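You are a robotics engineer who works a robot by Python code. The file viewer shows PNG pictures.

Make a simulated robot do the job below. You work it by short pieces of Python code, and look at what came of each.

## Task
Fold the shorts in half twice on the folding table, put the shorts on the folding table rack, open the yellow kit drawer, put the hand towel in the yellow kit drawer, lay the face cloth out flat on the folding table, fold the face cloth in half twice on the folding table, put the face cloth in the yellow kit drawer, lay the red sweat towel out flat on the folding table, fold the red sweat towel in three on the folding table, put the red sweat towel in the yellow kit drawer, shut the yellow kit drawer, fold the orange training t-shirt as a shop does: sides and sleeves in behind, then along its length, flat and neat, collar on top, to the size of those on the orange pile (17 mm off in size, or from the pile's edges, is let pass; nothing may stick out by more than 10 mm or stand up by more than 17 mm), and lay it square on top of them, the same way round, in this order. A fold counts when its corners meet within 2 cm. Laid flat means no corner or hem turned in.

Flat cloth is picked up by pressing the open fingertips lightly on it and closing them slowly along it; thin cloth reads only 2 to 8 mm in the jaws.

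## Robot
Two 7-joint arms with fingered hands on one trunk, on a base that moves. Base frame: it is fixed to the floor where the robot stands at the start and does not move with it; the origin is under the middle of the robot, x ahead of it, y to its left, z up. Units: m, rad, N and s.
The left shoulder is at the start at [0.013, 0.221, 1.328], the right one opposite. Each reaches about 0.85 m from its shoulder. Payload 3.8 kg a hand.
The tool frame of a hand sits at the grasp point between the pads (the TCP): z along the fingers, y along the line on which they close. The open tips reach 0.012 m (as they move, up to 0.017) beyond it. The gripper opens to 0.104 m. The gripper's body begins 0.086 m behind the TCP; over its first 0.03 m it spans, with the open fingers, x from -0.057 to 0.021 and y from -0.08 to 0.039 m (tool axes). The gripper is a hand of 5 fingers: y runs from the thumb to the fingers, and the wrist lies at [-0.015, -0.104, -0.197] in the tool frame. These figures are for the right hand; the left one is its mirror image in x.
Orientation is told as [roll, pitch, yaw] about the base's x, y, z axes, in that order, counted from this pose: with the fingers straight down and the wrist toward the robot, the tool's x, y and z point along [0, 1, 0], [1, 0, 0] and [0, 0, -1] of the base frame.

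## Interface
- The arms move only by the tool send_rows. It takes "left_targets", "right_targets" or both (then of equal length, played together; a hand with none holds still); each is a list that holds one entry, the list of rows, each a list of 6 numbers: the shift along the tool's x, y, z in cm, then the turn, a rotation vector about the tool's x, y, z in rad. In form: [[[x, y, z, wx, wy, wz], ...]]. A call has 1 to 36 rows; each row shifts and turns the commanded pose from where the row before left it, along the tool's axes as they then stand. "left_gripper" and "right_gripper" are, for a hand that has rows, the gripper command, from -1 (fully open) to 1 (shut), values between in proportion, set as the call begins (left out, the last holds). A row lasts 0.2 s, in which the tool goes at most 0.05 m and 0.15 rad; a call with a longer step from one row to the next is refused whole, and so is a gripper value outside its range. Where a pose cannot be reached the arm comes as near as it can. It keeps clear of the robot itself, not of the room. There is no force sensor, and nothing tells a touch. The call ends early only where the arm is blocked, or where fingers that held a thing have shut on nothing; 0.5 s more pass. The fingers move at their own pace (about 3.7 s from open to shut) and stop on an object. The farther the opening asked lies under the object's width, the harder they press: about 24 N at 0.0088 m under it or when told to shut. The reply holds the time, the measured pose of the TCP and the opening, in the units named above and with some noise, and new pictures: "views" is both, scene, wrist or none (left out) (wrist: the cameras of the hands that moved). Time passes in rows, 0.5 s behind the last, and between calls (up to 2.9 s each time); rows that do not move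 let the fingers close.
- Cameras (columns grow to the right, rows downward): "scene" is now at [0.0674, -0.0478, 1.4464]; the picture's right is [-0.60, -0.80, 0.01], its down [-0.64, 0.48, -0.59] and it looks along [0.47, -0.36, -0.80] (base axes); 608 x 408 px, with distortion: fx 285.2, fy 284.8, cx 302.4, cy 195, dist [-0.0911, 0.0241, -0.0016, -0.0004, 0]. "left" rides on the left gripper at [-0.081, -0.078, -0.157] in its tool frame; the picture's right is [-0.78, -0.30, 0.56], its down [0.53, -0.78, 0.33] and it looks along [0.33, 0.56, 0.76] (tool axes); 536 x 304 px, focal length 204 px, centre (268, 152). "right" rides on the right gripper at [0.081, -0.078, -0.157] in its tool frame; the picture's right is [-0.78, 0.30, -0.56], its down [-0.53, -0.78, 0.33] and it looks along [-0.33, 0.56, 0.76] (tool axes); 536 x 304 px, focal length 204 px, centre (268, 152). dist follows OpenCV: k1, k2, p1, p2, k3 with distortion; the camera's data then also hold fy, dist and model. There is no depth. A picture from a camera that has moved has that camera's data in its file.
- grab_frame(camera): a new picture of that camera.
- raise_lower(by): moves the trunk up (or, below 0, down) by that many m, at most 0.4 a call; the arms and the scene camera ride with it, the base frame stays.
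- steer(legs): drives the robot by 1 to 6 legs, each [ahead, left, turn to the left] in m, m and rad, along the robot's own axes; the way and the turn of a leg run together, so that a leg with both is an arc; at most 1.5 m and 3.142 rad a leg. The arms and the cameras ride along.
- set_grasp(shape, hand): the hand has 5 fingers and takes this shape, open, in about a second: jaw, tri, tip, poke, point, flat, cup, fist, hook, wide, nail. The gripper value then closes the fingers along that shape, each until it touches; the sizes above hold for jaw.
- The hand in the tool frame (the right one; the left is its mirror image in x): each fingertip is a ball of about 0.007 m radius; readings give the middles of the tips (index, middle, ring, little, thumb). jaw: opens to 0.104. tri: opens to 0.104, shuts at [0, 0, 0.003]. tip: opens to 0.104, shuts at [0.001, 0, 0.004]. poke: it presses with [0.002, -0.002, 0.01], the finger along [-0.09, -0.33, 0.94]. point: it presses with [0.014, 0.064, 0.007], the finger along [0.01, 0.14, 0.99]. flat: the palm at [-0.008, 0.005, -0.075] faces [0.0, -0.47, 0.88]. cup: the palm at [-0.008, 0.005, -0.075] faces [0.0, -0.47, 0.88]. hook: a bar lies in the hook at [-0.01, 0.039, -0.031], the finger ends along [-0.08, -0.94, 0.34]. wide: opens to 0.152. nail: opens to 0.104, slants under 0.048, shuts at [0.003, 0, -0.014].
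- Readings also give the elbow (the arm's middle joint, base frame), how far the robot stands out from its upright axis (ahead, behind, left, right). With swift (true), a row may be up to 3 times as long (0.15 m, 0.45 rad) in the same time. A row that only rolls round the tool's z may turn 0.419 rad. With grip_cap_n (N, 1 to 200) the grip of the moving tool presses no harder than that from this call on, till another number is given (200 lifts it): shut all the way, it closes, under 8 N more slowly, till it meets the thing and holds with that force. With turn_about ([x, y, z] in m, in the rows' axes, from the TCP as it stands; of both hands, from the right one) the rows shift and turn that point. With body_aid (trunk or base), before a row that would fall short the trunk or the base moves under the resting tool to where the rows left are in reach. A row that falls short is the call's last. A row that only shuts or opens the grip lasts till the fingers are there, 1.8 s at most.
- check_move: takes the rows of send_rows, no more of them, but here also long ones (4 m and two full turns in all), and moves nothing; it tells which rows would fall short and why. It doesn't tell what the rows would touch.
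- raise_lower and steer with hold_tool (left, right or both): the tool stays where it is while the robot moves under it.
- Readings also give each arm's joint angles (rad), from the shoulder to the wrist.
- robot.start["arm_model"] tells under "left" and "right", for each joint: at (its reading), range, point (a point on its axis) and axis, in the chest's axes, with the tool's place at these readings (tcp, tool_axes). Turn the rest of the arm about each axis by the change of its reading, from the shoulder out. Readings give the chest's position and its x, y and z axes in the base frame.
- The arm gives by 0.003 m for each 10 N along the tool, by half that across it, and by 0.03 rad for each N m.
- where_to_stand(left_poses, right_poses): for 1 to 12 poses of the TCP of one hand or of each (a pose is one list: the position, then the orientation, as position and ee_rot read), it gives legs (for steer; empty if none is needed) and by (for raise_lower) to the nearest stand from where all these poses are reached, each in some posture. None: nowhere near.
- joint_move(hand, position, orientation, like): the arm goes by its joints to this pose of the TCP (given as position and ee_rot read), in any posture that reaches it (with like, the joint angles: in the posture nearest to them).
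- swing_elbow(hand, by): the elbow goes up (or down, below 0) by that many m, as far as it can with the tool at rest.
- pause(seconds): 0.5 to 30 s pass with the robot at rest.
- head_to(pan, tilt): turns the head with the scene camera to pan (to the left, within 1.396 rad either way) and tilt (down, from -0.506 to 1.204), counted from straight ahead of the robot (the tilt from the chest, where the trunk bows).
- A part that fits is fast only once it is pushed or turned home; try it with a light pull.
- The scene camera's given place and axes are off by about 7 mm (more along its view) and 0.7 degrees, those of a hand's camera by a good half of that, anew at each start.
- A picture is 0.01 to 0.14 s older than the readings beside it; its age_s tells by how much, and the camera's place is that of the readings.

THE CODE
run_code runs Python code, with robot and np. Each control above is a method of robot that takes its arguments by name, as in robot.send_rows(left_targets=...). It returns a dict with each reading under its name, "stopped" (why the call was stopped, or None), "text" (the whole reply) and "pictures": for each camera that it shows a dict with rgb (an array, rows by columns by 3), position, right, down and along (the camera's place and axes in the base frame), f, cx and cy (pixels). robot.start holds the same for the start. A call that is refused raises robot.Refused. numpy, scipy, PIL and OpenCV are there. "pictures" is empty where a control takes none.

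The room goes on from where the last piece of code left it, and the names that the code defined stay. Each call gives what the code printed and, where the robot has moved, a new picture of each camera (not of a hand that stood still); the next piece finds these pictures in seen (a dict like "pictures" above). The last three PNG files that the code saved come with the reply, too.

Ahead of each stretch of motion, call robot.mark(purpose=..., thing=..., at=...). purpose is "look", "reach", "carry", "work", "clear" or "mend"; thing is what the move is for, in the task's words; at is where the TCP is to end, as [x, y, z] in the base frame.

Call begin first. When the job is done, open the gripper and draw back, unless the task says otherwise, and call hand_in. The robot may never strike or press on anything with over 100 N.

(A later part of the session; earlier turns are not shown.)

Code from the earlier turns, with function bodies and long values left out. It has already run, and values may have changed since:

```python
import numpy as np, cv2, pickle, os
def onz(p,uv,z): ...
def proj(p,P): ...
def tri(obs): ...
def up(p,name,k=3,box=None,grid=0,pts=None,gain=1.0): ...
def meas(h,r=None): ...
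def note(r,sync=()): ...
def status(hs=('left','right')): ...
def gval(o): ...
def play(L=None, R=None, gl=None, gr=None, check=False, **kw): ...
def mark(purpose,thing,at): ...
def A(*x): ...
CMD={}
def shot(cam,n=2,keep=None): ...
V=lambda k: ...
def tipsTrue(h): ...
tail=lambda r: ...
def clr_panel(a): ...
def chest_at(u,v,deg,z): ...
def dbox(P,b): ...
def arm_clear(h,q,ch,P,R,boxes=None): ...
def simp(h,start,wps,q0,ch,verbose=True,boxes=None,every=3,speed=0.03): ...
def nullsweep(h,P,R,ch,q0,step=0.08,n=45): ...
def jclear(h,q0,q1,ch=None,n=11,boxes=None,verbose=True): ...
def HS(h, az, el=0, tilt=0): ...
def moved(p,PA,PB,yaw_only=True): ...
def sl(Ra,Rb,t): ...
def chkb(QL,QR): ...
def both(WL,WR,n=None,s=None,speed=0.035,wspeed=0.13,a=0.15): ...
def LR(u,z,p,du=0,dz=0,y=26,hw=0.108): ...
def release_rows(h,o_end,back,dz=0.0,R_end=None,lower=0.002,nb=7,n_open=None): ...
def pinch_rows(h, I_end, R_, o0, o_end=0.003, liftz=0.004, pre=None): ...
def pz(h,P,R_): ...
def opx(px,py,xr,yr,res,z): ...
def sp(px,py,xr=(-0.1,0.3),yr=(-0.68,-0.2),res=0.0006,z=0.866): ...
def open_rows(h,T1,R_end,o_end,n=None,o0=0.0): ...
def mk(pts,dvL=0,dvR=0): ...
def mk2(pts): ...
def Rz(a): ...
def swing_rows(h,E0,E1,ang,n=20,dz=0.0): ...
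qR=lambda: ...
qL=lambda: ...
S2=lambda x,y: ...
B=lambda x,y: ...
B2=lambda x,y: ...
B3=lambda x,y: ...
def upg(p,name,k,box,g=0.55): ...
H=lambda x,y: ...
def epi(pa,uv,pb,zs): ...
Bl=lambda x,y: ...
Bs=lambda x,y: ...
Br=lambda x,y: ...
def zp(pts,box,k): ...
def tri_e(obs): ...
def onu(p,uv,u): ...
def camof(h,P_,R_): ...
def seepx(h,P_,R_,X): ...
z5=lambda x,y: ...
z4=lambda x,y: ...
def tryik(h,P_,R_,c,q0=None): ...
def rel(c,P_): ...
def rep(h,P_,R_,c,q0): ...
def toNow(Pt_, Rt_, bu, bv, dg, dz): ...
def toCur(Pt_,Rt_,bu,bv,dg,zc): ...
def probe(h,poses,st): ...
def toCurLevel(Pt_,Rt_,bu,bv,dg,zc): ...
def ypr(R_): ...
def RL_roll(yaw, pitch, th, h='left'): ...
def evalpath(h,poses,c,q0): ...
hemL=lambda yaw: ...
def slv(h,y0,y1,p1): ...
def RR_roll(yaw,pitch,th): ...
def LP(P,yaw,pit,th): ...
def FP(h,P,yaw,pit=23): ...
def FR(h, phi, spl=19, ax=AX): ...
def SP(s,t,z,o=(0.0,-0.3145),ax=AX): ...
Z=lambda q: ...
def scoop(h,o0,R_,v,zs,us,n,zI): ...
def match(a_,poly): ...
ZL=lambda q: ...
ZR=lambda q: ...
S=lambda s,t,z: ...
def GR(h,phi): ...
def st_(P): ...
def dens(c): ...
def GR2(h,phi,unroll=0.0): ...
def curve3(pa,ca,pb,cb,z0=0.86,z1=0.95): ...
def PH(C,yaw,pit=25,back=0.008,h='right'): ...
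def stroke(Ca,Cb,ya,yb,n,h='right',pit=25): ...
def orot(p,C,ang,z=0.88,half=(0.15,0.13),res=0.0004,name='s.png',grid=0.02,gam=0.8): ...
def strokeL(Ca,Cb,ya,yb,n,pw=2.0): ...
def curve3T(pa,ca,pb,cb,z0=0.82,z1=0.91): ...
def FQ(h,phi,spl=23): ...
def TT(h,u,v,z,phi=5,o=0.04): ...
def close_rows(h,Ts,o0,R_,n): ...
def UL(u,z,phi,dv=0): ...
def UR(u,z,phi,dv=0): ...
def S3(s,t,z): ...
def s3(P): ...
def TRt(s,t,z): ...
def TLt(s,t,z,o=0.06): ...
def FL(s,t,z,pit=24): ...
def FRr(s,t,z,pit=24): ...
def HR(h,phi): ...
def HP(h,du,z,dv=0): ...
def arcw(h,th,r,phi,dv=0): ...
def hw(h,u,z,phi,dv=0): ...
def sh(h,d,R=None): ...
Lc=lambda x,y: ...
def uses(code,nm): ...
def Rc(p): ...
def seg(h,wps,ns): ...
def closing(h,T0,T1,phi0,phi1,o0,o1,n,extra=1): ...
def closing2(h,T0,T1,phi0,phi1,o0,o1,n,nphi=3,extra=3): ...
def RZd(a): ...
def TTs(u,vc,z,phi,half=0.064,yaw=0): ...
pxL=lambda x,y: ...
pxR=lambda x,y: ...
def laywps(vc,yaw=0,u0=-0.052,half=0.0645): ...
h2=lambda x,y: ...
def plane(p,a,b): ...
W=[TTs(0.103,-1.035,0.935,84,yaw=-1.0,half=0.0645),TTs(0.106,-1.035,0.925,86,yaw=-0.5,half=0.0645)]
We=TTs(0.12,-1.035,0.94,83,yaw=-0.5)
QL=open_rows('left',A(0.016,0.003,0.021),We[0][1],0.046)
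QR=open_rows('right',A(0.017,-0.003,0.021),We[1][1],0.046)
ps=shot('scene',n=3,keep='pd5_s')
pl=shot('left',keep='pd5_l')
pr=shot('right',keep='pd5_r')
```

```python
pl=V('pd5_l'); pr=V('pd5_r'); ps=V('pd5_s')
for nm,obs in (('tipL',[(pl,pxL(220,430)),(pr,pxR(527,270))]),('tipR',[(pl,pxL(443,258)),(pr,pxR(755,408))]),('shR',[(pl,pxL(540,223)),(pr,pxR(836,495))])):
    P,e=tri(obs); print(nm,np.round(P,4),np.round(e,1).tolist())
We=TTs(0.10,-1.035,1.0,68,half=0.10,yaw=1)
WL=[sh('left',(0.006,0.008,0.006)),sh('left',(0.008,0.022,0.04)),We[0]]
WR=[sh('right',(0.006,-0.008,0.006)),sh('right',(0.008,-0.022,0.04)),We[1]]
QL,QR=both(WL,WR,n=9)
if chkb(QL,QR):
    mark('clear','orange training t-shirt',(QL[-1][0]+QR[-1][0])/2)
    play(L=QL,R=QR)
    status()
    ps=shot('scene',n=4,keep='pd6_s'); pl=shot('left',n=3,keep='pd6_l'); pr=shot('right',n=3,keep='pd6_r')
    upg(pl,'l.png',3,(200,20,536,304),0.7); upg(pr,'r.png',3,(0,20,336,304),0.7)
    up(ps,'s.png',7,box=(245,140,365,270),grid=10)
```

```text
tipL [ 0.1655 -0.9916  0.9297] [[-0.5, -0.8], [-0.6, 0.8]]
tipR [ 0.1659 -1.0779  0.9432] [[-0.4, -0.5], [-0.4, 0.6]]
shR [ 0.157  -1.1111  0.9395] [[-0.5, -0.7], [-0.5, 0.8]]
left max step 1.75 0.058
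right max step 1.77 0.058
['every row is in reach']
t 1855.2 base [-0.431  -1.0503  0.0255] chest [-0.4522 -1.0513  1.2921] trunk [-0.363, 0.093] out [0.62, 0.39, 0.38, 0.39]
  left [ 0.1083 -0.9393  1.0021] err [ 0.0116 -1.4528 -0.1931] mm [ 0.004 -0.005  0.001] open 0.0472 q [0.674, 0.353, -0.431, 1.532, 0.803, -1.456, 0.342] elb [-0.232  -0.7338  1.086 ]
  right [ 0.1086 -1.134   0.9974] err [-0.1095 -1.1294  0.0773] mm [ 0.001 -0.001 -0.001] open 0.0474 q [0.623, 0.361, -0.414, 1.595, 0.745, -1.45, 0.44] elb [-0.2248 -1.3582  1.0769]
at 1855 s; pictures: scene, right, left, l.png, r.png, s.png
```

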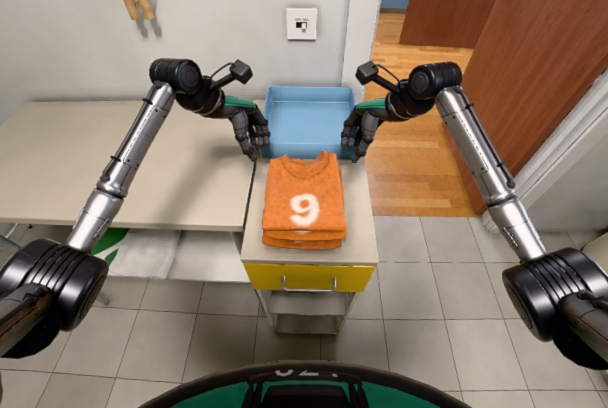

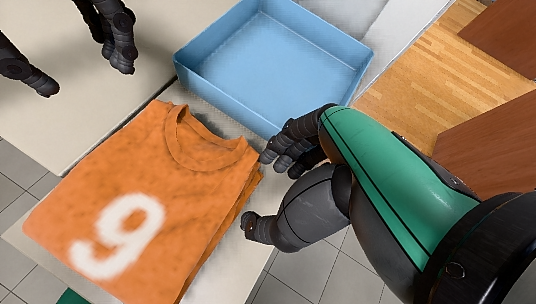

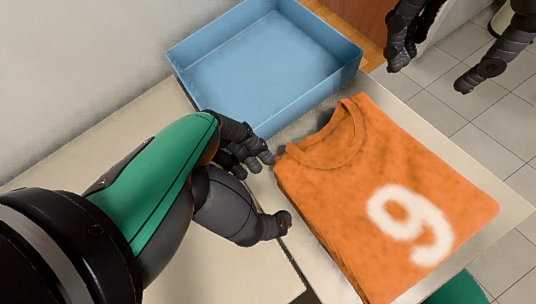

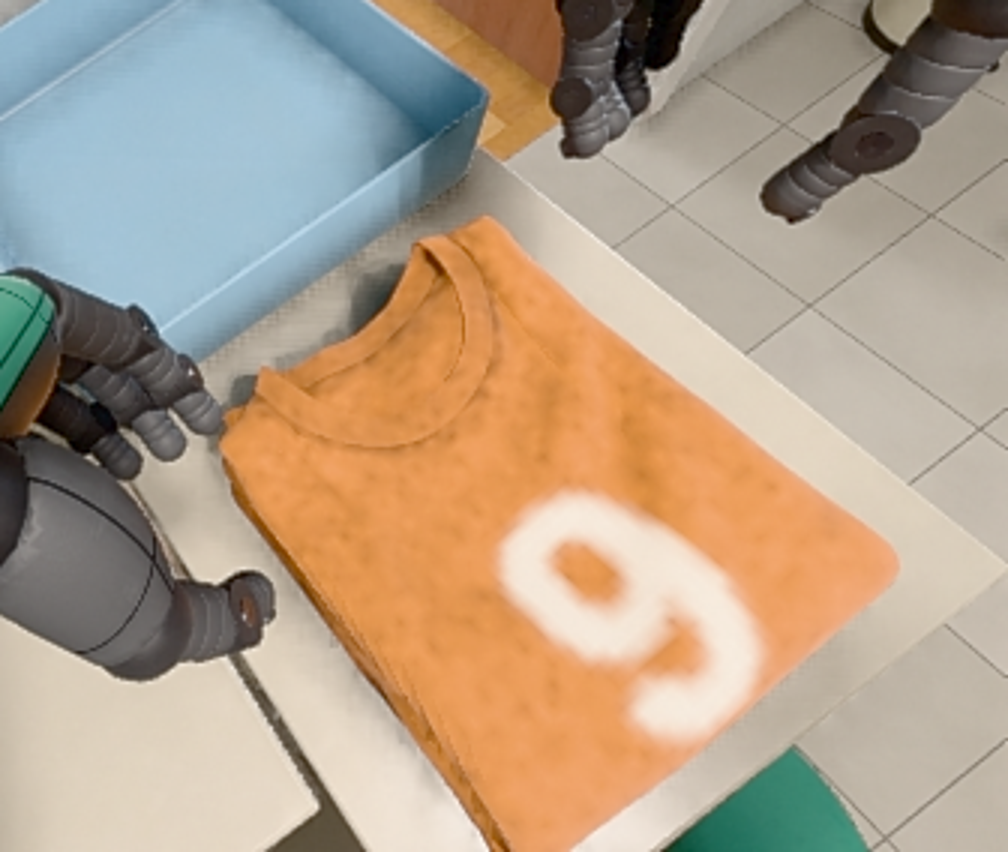

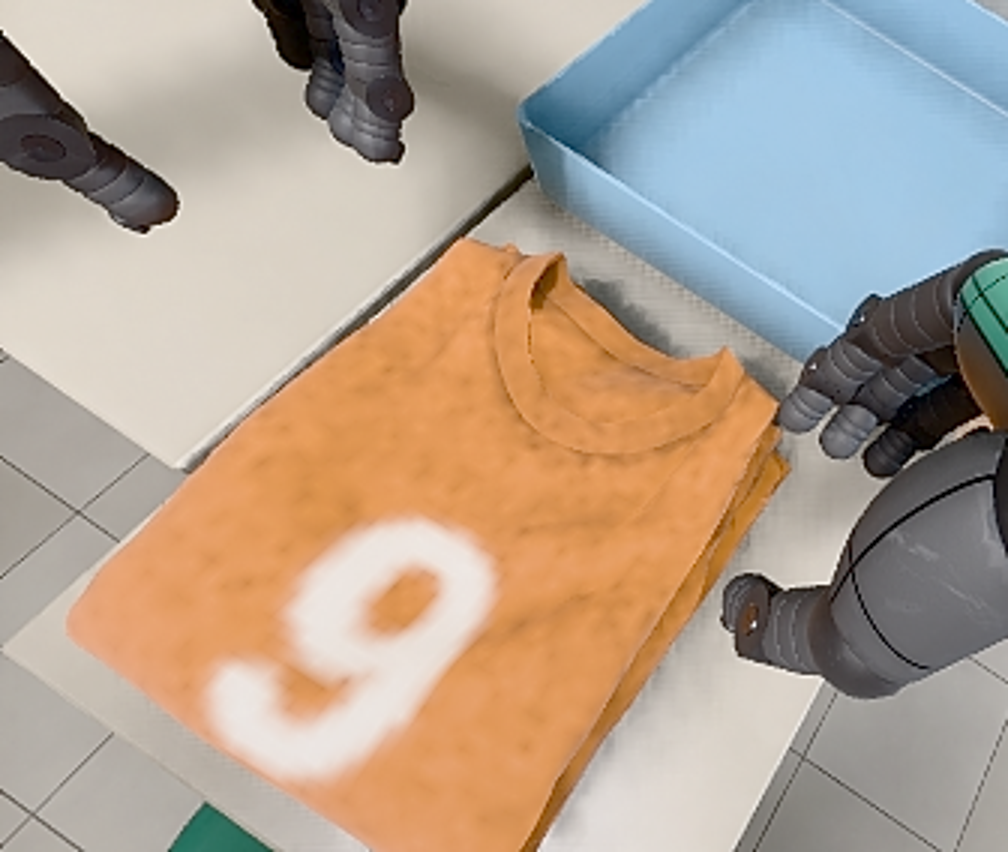

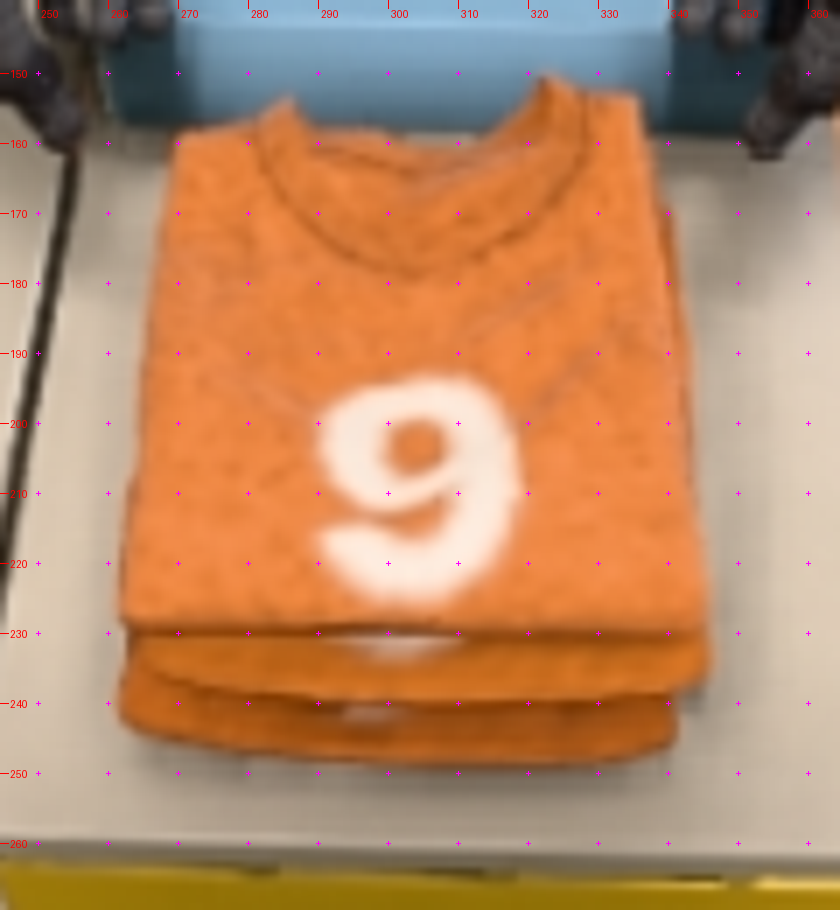

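```python
import cv2
from scipy import ndimage as ndi
from PIL import Image, ImageDraw
def warp_z(p,U,Vv,z):
    P=np.stack([U.ravel(),Vv.ravel(),np.broadcast_to(z,U.shape).ravel()],1)
    uv=np.asarray(proj(p,P),np.float32)
    g=p['rgb'].astype(np.float32)
    g=np.log(g[...,0]*0.5+g[...,1]*0.5+5)
    return cv2.remap(g,uv[:,0].reshape(U.shape),uv[:,1].reshape(U.shape),cv2.INTER_CUBIC,borderMode=cv2.BORDER_REPLICATE)
def hmap(pics,ur=(-0.06,0.18),vr=(-1.14,-0.94),zs=np.arange(0.89,0.96,0.001),res=0.001,w=7,hp=4):
    U,Vv=np.meshgrid(np.arange(ur[1],ur[0],-res),np.arange(vr[1],vr[0],-res),indexing='ij')
    Cs=[]
    for z in zs:
        im=[warp_z(p,U,Vv,z) for p in pics]
        im=[ndi.gaussian_filter(i,0.9)-ndi.gaussian_filter(i,hp) for i in im]
        c=0;n=0
        for a in range(len(im)):
            for b in range(a+1,len(im)):
                G=lambda x:ndi.gaussian_filter(x,w)
                c=c+G(im[a]*im[b])/np.sqrt(G(im[a]**2)*G(im[b]**2)+1e-12);n+=1
        Cs.append(c/n)
    Cs=np.array(Cs); k=Cs.argmax(0)
    return U,Vv,zs[k],Cs.max(0)
pl=V('pd6_l'); pr=V('pd6_r'); ps=V('pd6_s')
U_,V_,Z_,C_=hmap([pl,pr])
print('      '+' '.join('%6.3f'%v for v in V_[0,10::15]))
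for i in range(10,U_.shape[0],12):
    print('%6.3f'%U_[i,0],' '.join(('%6.0f'%(Z_[i,j]*1000) if C_[i,j]>0.45 else '     .') for j in range(10,U_.shape[1],15)))
for nm,obs in (('tipL',[(ps,(286,153)),(pl,pxL(262,368)),(pr,pxR(562,253))]),('tipR',[(ps,(322.5,150)),(pl,pxL(416,241)),(pr,pxR(727,347))]),('shR',[(ps,(335.5,153)),(pl,pxL(487,216)),(pr,pxR(778,405))]),('shL',[(ps,(269.5,158.5)),(pl,pxL(220,445)),(pr,pxR(463,238))]),('nearL',[(ps,(262.3,228.5)),(pr,pxR(68,632))]),('nearR',[(ps,(345,229.5)),(pl,pxL(899,566))]),('9',[(ps,(304,203.5)),(pl,pxL(588,572)),(pr,pxR(403,603))])):
    P,e=tri(obs); print(nm,np.round(P,4),np.round(e,1).tolist())
```

```text
-0.950 -0.965 -0.980 -0.995 -1.010 -1.025 -1.040 -1.055 -1.070 -1.085 -1.100 -1.115 -1.130
 0.170    913    942      .      .    959    959    911    959    959      .      .      .      .
 0.158      .      .      .      .    918    916    916    917      .      .    941    941      .
 0.146    929      .      .    935    919    919    919    919      .    937    940    941      .
 0.134    927    927      .    934    919    920    921    925      .    935    936      .      .
 0.122    924    925    928    928    924    921    925    929    931    932    934      .      .
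 0.110    924    924    925    924    921    920    923    928    930    931      .      .      .
 0.098    924    924    925    923    921    920    922    926    928    928      .      .      .
 0.086    925    925    927    925    922    920    921    925    926    928    931      .    943
 0.074    926    926    929    925    922    920    921    925    928    930    931      .      .
 0.062    926    927    931    925    922    920    922    926    928    929    931      .      .
 0.050    927    928    933    926    923    921    922    924    926    929    933      .    907
 0.038    927    928    937    927    925    922    922    924    927    930    934    959    959
 0.026    928    928    937    931    928    923    923    924    930    932    934    959    959
 0.014      .      .    937    934    932    924    924    926    934    934    935    959    959
 0.002      .    933    936    936    932    930    933    934    936    935    935    958    920
-0.010      .    932    935    935    934    932    934    935    935    935    934      .    920
-0.022      .    930      .      .    934    933    934    934    934      .    933      .      .
-0.034    946      .      .      .      .    926    915      .      .      .      .      .      .
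-0.046      .      .      .      .      .      .    905      .      .      .      .      .      .
-0.058      .      .      .      .      .      .    903    912      .      .      .      .      .
tipL [ 0.1651 -0.9912  0.931 ] [[-0.1, 0.8], [-0.1, -1.9], [-1.1, -0.3]]
tipR [ 0.1665 -1.0791  0.9428] [[-0.2, 0.6], [0.3, -1.1], [-0.2, -0.4]]
shR [ 0.1571 -1.1104  0.9427] [[-0.0, 0.6], [0.2, -1.3], [-0.5, -0.4]]
shL [ 0.1459 -0.9541  0.9307] [[0.5, 0.7], [-0.5, -1.1], [-1.3, -0.7]]
nearL [-0.0402 -0.9571  0.9177] [[0.6, 0.4], [-0.9, -1.2]]
nearR [-0.0367 -1.1252  0.9189] [[0.5, -0.4], [-0.6, 1.0]]
9 [ 0.0212 -1.0396  0.924 ] [[0.2, 0.2], [-0.2, -0.6], [-0.8, -0.1]]
at 1855 s; pictures: none, as the robot has not moved
```

```python
upg(pr,'r.png',9,(190,120,290,230),0.6)
upg(pl,'l.png',8,(255,120,365,240),0.6)
upg(V('pd5_r'),'s.png',8,(200,130,310,260),0.55)
print(np.round(onz(pr,(200,200),0.9),3))
```

```text
[ 0.077 -1.079  0.9  ]
at 1855 s; pictures: r.png, l.png, s.png
```

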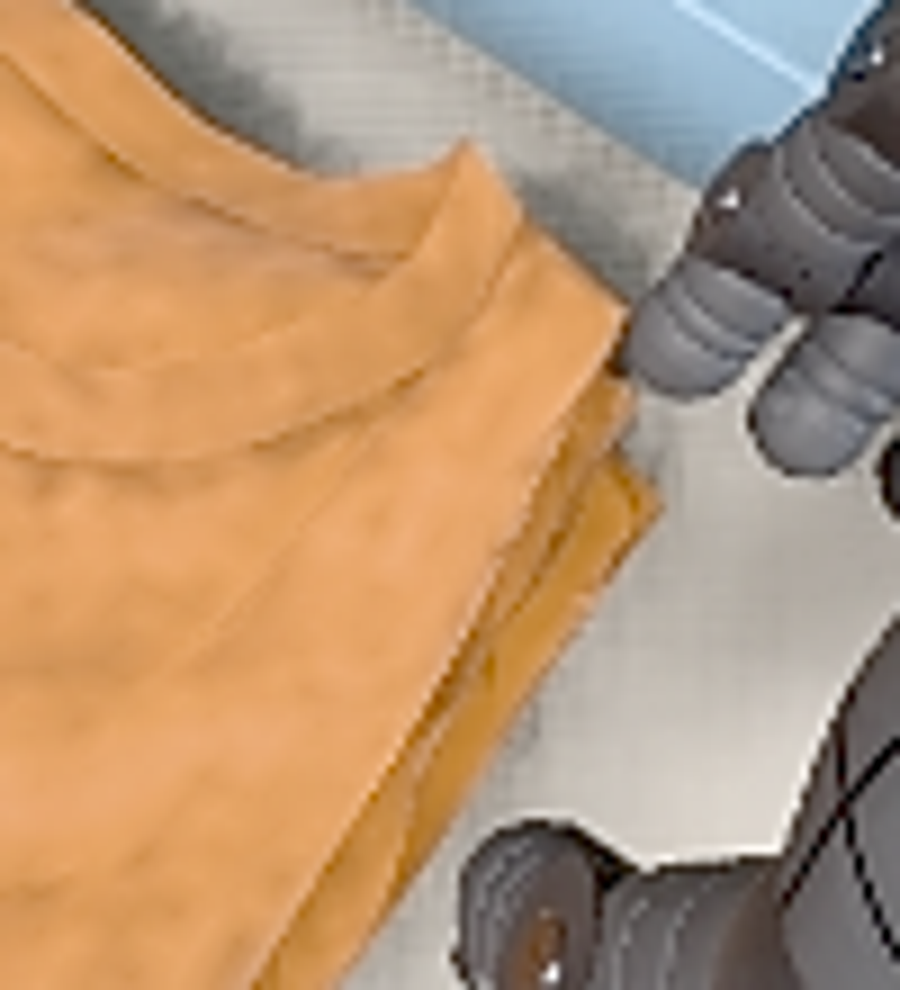

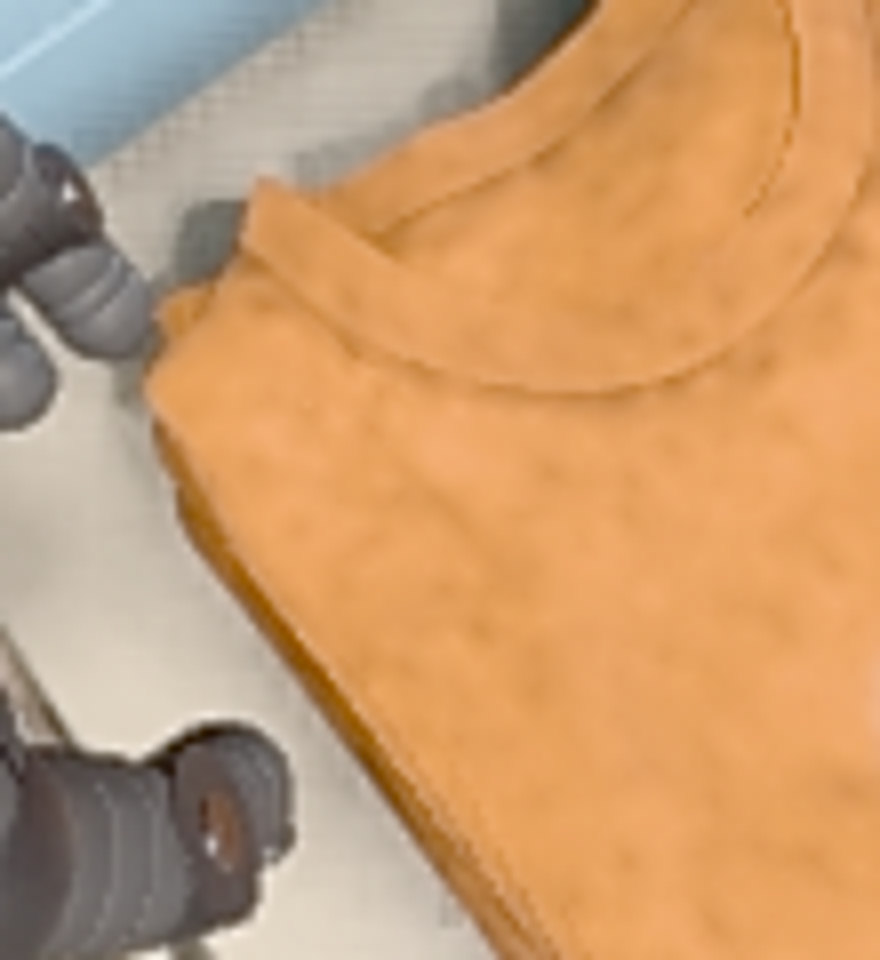

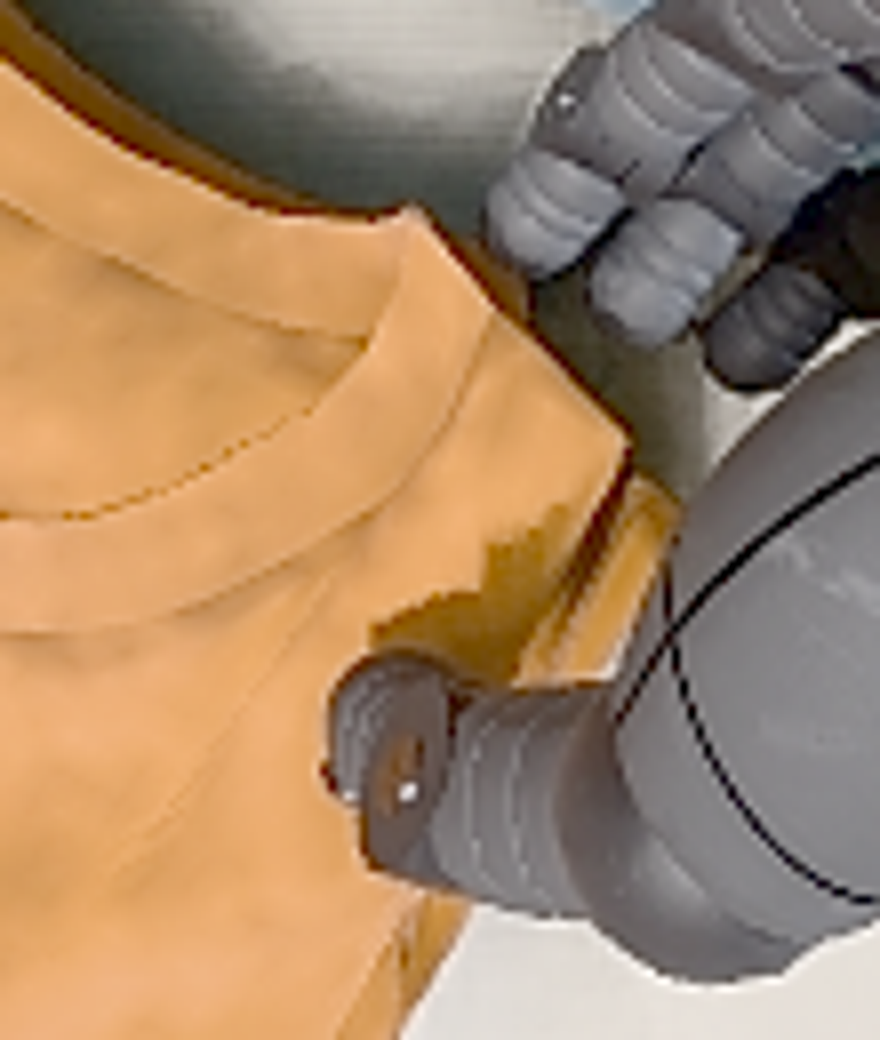

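```python
for h,v_,yw in (('right',-1.085,20),('left',-0.99,-16)):
    P,R_=FP(h,A(0.11,v_,0.92),yw); s_=1 if h=='right' else -1
    print(h,'tcp',np.round(P,3),'tip',np.round(P+R_@A(0,0.106,-0.02),3),'palm',np.round(P+R_@A(-0.008*s_,0.005,-0.075),3),'wrist',np.round(P+R_@A(-0.015*s_,-0.104,-0.197),3),'cam',np.round(P+R_@A(0.081*s_,-0.078,-0.157),3),'thumbside',np.round(P+R_@A(0.049*s_,0.0,-0.06),3),'little',np.round(P+R_@A(-0.061*s_,0.07,-0.035),3))
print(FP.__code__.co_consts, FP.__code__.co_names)
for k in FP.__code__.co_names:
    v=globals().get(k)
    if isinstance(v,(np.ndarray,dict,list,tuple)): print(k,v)
```

```text
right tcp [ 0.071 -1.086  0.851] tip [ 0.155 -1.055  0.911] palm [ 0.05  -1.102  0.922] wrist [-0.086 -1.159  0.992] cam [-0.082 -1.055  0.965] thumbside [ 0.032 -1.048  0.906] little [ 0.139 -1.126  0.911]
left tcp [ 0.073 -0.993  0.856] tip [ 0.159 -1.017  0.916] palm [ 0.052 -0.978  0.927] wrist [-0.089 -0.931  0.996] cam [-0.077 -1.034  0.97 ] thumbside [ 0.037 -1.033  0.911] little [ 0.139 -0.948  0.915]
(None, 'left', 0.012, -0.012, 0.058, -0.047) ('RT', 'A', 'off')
at 1855 s; pictures: none, as the robot has not moved
```

```python
def PP(u,z,half=0.058,yw=42,vc=-1.036):
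    return FP('left',A(u,vc+half,z),-yw+1.5),FP('right',A(u,vc-half,z),yw+1.5)
W=[PP(0.125,1.02,half=0.075,yw=34),PP(0.122,0.965),PP(0.122,0.935),PP(0.122,0.912)]
QL,QR=both([w[0] for w in W],[w[1] for w in W],n=14)
print(chkb(QL,QR))
for h,w in zip(('left','right'),W[-1]):
    P,R_=w; s_=1 if h=='right' else -1
    print(h,'tcp',np.round(P,3),'tip',np.round(P+R_@A(0,0.106,-0.02),3),'idxside',np.round(P+R_@A(0.025*s_,0.10,-0.024),3),'cam',np.round(P+R_@A(0.081*s_,-0.078,-0.157),3),'thumbside',np.round(P+R_@A(0.049*s_,0.0,-0.06),3),'little',np.round(P+R_@A(-0.061*s_,0.085,-0.03),3))
for q in QR: print(np.round(q[0]+q[1]@A(0,0.106,-0.02),3))
W2=[PP(0.122,0.96),PP(0.06,0.968,vc=-1.039),PP(0.005,0.958,vc=-1.041),PP(0.005,0.915,vc=-1.041)]
Q1,Q2=both([w[0] for w in W+W2],[w[1] for w in W+W2],n=30); print(chkb(Q1,Q2))
```

```text
left max step 3.03 0.095
right max step 3.03 0.1
['every row is in reach']
True
left tcp [ 0.088 -0.965  0.848] tip [ 0.156 -1.023  0.908] idxside [ 0.134 -1.038  0.909] cam [-0.066 -0.94   0.962] thumbside [ 0.038 -0.987  0.903] little [ 0.178 -0.962  0.909]
right tcp [ 0.086 -1.109  0.843] tip [ 0.151 -1.048  0.903] idxside [ 0.129 -1.034  0.904] cam [-0.066 -1.142  0.957] thumbside [ 0.036 -1.09   0.898] little [ 0.177 -1.108  0.904]
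[ 0.214 -1.116  0.998]
[ 0.21  -1.113  1.004]
[ 0.205 -1.107  1.011]
[ 0.198 -1.101  1.015]
[ 0.191 -1.095  1.018]
[ 0.184 -1.089  1.019]
[ 0.176 -1.082  1.018]
[ 0.168 -1.075  1.015]
[ 0.16  -1.068  1.009]
[ 0.156 -1.057  0.985]
[ 0.151 -1.048  0.955]
[ 0.151 -1.048  0.929]
[ 0.151 -1.048  0.909]
[ 0.151 -1.048  0.903]
left max step 2.57 0.073
right max step 2.57 0.077
['every row is in reach']
True
at 1855 s; pictures: scene
```

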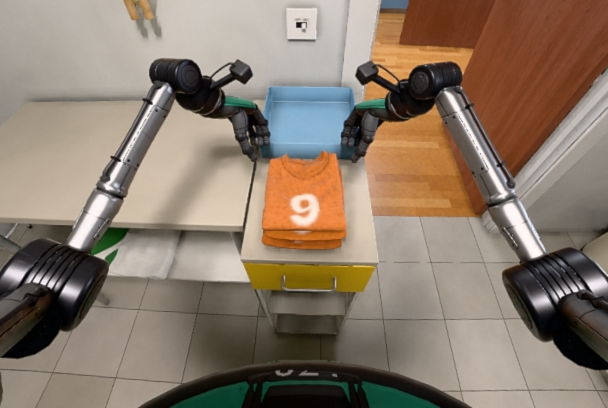

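```python
mark('work','orange training t-shirt',(FP('left',A(0.12,-0.966,0.913),-34)[0]+FP('right',A(0.12,-1.106,0.913),37)[0])/2)
for h in ('left','right'):
    note(robot.set_grasp(shape='flat',hand=h))
for h in ('left','right'): CMD[h]=meas(h)
W=[PP(0.122,1.0,half=0.078,yw=32),PP(0.12,0.962,half=0.069,yw=35)]
QL,QR=both([w[0] for w in W],[w[1] for w in W],n=10)
for z_ in (0.945,0.932,0.921,0.913,0.913):
    a,b=PP(0.12,z_,half=0.069,yw=35); QL.append(a); QR.append(b)
if chkb(QL,QR):
    play(L=QL,R=QR)
    status()
    ps=shot('scene',n=2,keep='pr1_s'); pl=shot('left',keep='pr1_l'); pr=shot('right',keep='pr1_r')
    upg(pl,'l.png',2,(0,0,536,304),0.7); upg(pr,'r.png',2,(0,0,536,304),0.7)
    up(ps,'s.png',5,box=(220,120,380,280),grid=10)
```

```text
left max step 2.61 0.102
right max step 2.61 0.107
['every row is in reach']
t 1860.5 base [-0.431  -1.0503  0.0255] chest [-0.4539 -1.0515  1.292 ] trunk [-0.363, 0.093] out [0.61, 0.39, 0.42, 0.43]
  left [ 0.0839 -0.959   0.8532] err [-0.3651 -0.5696  4.4234] mm [-0.014 -0.006  0.001] open 0.0 q [0.237, 0.499, -0.606, 1.606, 0.681, -0.454, -0.162] elb [-0.3433 -0.7019  1.0381]
  right [ 0.083  -1.116   0.8486] err [0.3007 0.1057 4.3622] mm [ 0.013 -0.012  0.002] open 0.096 q [0.225, 0.524, -0.623, 1.614, 0.656, -0.424, -0.126] elb [-0.3263 -1.3998  1.0402]
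at 1862 s; pictures: scene, right, left, l.png, r.png, s.png
```

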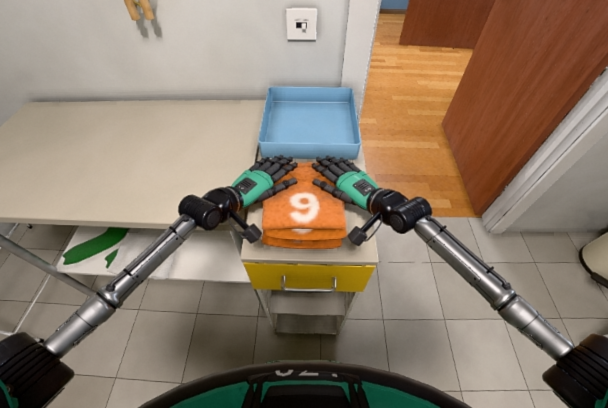

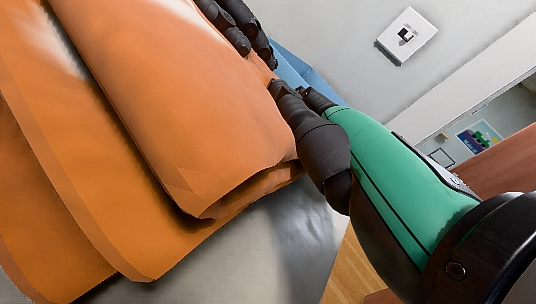

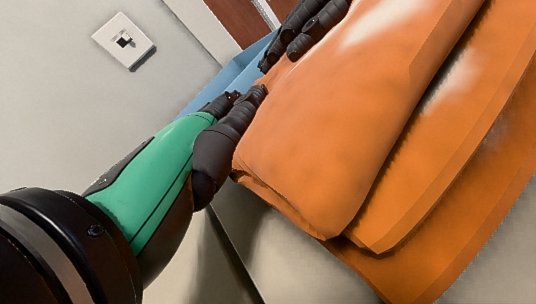

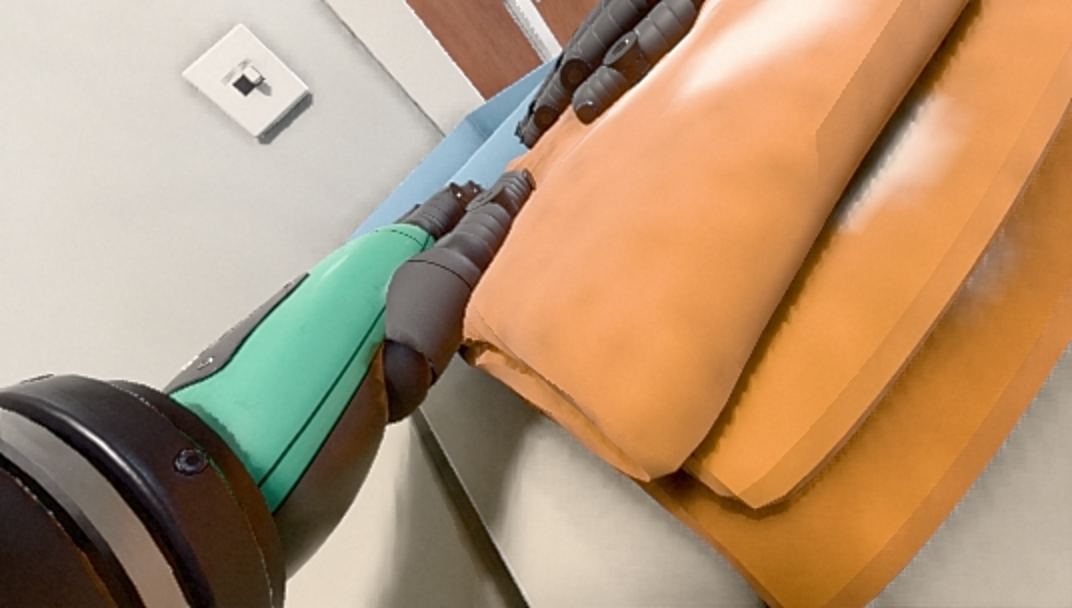

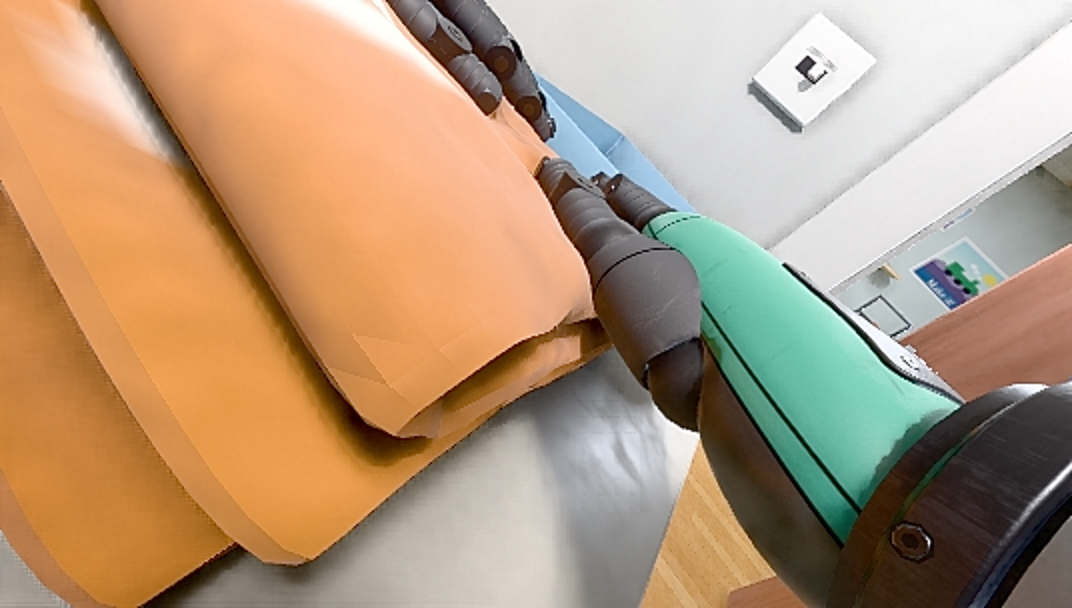

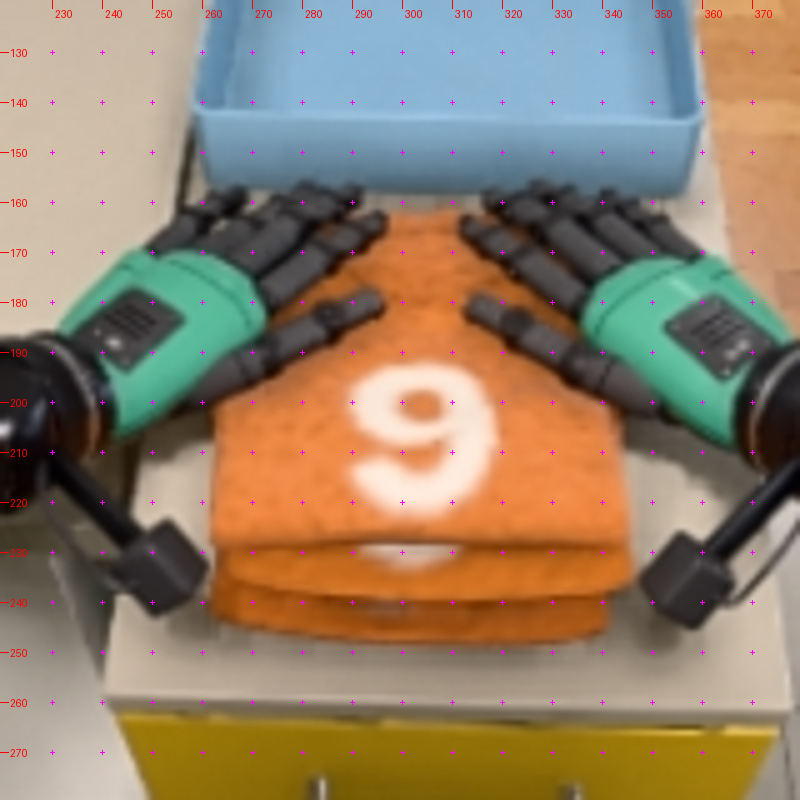

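```python
W=[PP(0.12,0.945,half=0.069,yw=35),PP(0.10,0.965,half=0.069,yw=35),PP(0.02,0.965,half=0.069,yw=35,vc=-1.04),PP(0.0,0.95,half=0.069,yw=35,vc=-1.041)]
QL,QR=both([w[0] for w in W],[w[1] for w in W],n=9)
for z_ in (0.938,0.929,0.922,0.922):
    a,b=PP(-0.002,z_,half=0.069,yw=35,vc=-1.041); QL.append(a); QR.append(b)
if chkb(QL,QR):
    mark('work','orange training t-shirt',(QL[-1][0]+QR[-1][0])/2)
    play(L=QL,R=QR)
    status()
    ps=shot('scene',n=2,keep='pr2_s'); pl=shot('left',keep='pr2_l'); pr=shot('right',keep='pr2_r')
    upg(pl,'l.png',2,(0,0,536,304),0.7); upg(pr,'r.png',2,(0,0,536,304),0.7)
    up(ps,'s.png',5,box=(220,120,380,280),grid=10)
```

```text
left max step 2.33 0.0
right max step 2.33 0.0
['every row is in reach']
t 1864.7 base [-0.431  -1.0503  0.0255] chest [-0.4533 -1.0514  1.2922] trunk [-0.363, 0.093] out [0.49, 0.39, 0.45, 0.45]
  left [-0.038  -0.9634  0.8594] err [-0.9959 -0.3075  1.6324] mm [-0.006 -0.005  0.003] open 0.0 q [-0.192, 0.578, -0.475, 2.016, 0.372, -0.476, 0.019] elb [-0.4525 -0.6819  1.0398]
  right [-0.0398 -1.1224  0.8543] err [-0.1387 -0.7899  0.8249] mm [ 0.004 -0.009  0.002] open 0.0 q [-0.216, 0.607, -0.475, 2.021, 0.356, -0.443, 0.044] elb [-0.4348 -1.4277  1.045 ]
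at 1866 s; pictures: scene, right, left, l.png, r.png, s.png
```

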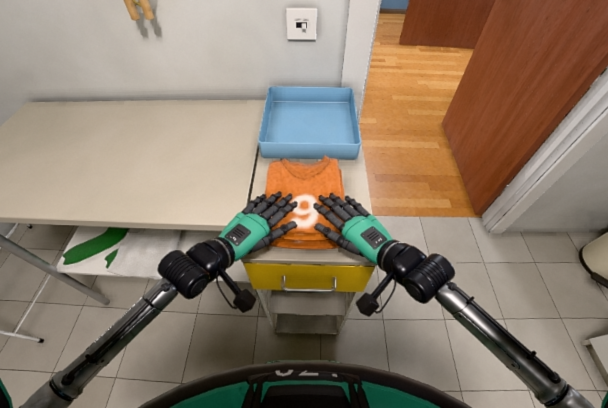

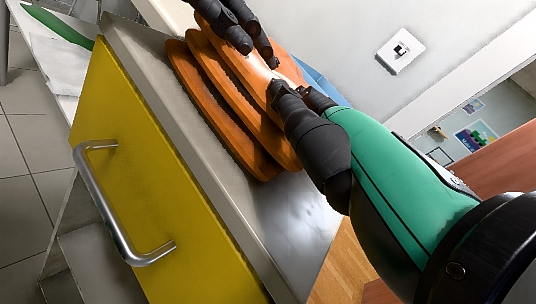

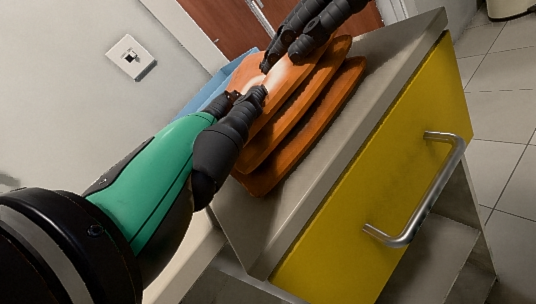

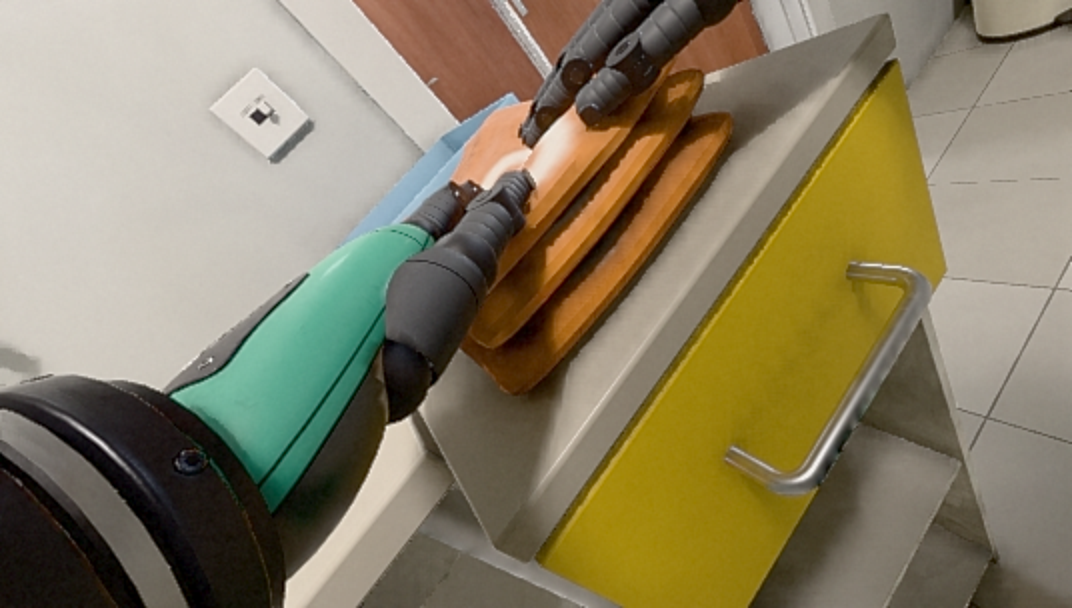

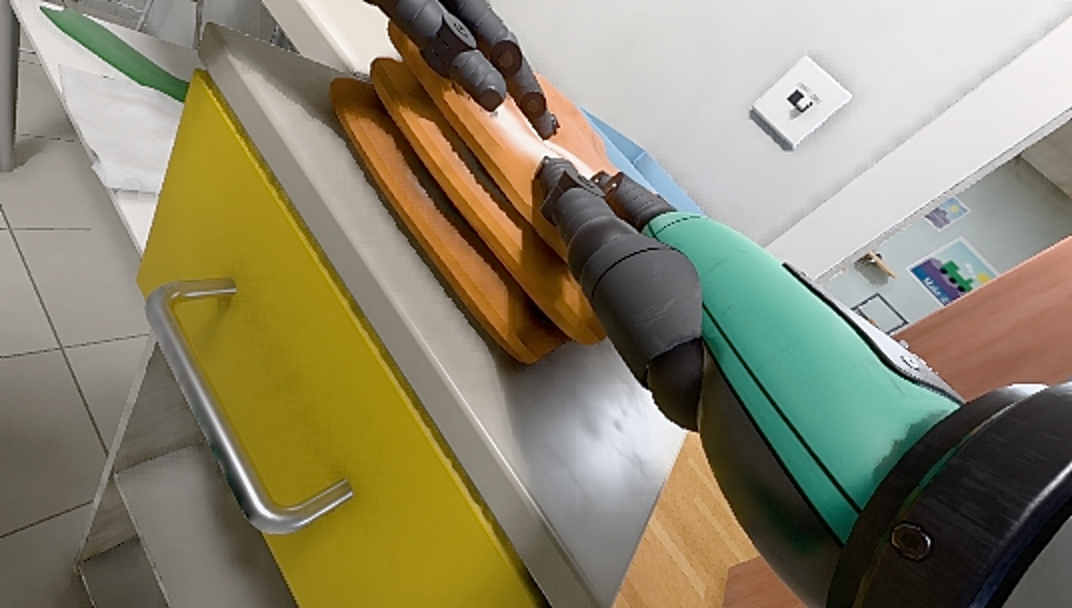

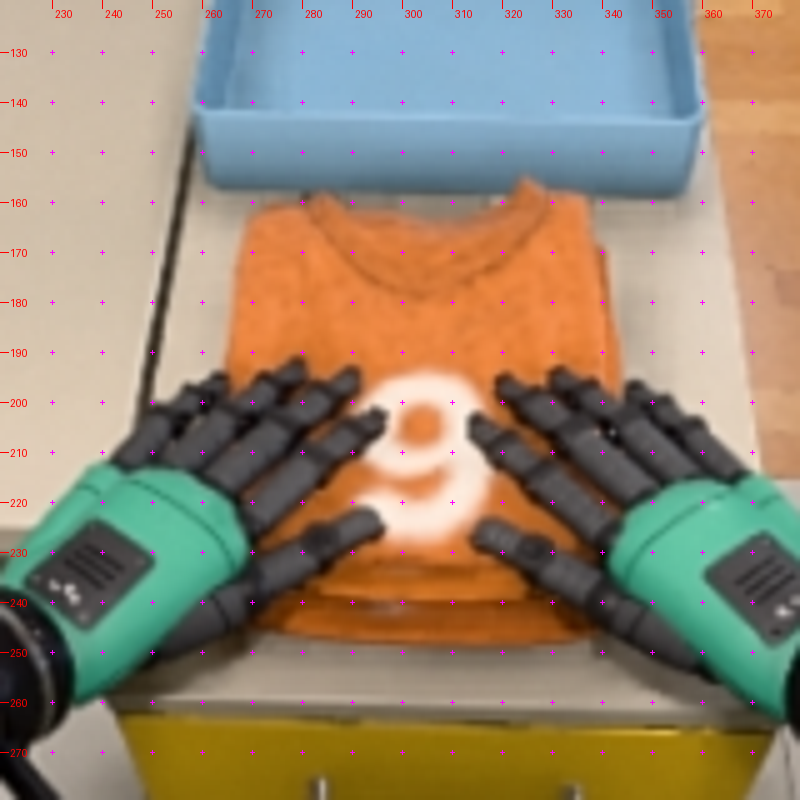

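```python
W=[PP(-0.002,0.945,half=0.069,yw=35,vc=-1.041),PP(0.0,0.975,half=0.078,yw=34,vc=-1.041)]
We=(( A(0.05,-0.925,1.01),RZd(2)@FQ('left',62)),(A(0.05,-1.15,1.005),RZd(2)@FQ('right',62)))
W.append(We)
QL,QR=both([w[0] for w in W],[w[1] for w in W],n=11)
if chkb(QL,QR):
    mark('clear','orange training t-shirt',(QL[-1][0]+QR[-1][0])/2)
    play(L=QL,R=QR)
    status()
    ps=shot('scene',n=5,keep='fin_s'); pl=shot('left',n=4,keep='fin_l'); pr=shot('right',n=4,keep='fin_r')
    upg(pl,'l.png',3,(200,20,536,304),0.7); upg(pr,'r.png',3,(0,20,336,304),0.7)
    up(ps,'s.png',7,box=(245,140,365,270),grid=10)
```

```text
left max step 2.55 0.09
right max step 2.53 0.095
['every row is in reach']
t 1868.4 base [-0.431  -1.0503  0.0255] chest [-0.4529 -1.0512  1.2922] trunk [-0.363, 0.093] out [0.6, 0.39, 0.42, 0.42]
  left [ 0.05   -0.925   1.0106] err [-0.0148 -0.0471  0.6   ] mm [-0.009  0.005 -0.002] open 0.096 q [0.443, 0.475, -0.342, 1.881, 0.805, -1.436, 0.393] elb [-0.2902 -0.7006  1.0609]
  right [ 0.0493 -1.1502  1.0051] err [-0.7265 -0.1909  0.1   ] mm [ 0.003 -0.002  0.004] open 0.096 q [0.379, 0.459, -0.321, 1.95, 0.707, -1.438, 0.48] elb [-0.2851 -1.3883  1.0519]
at 1868 s; pictures: scene, right, left, l.png, r.png, s.png
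```

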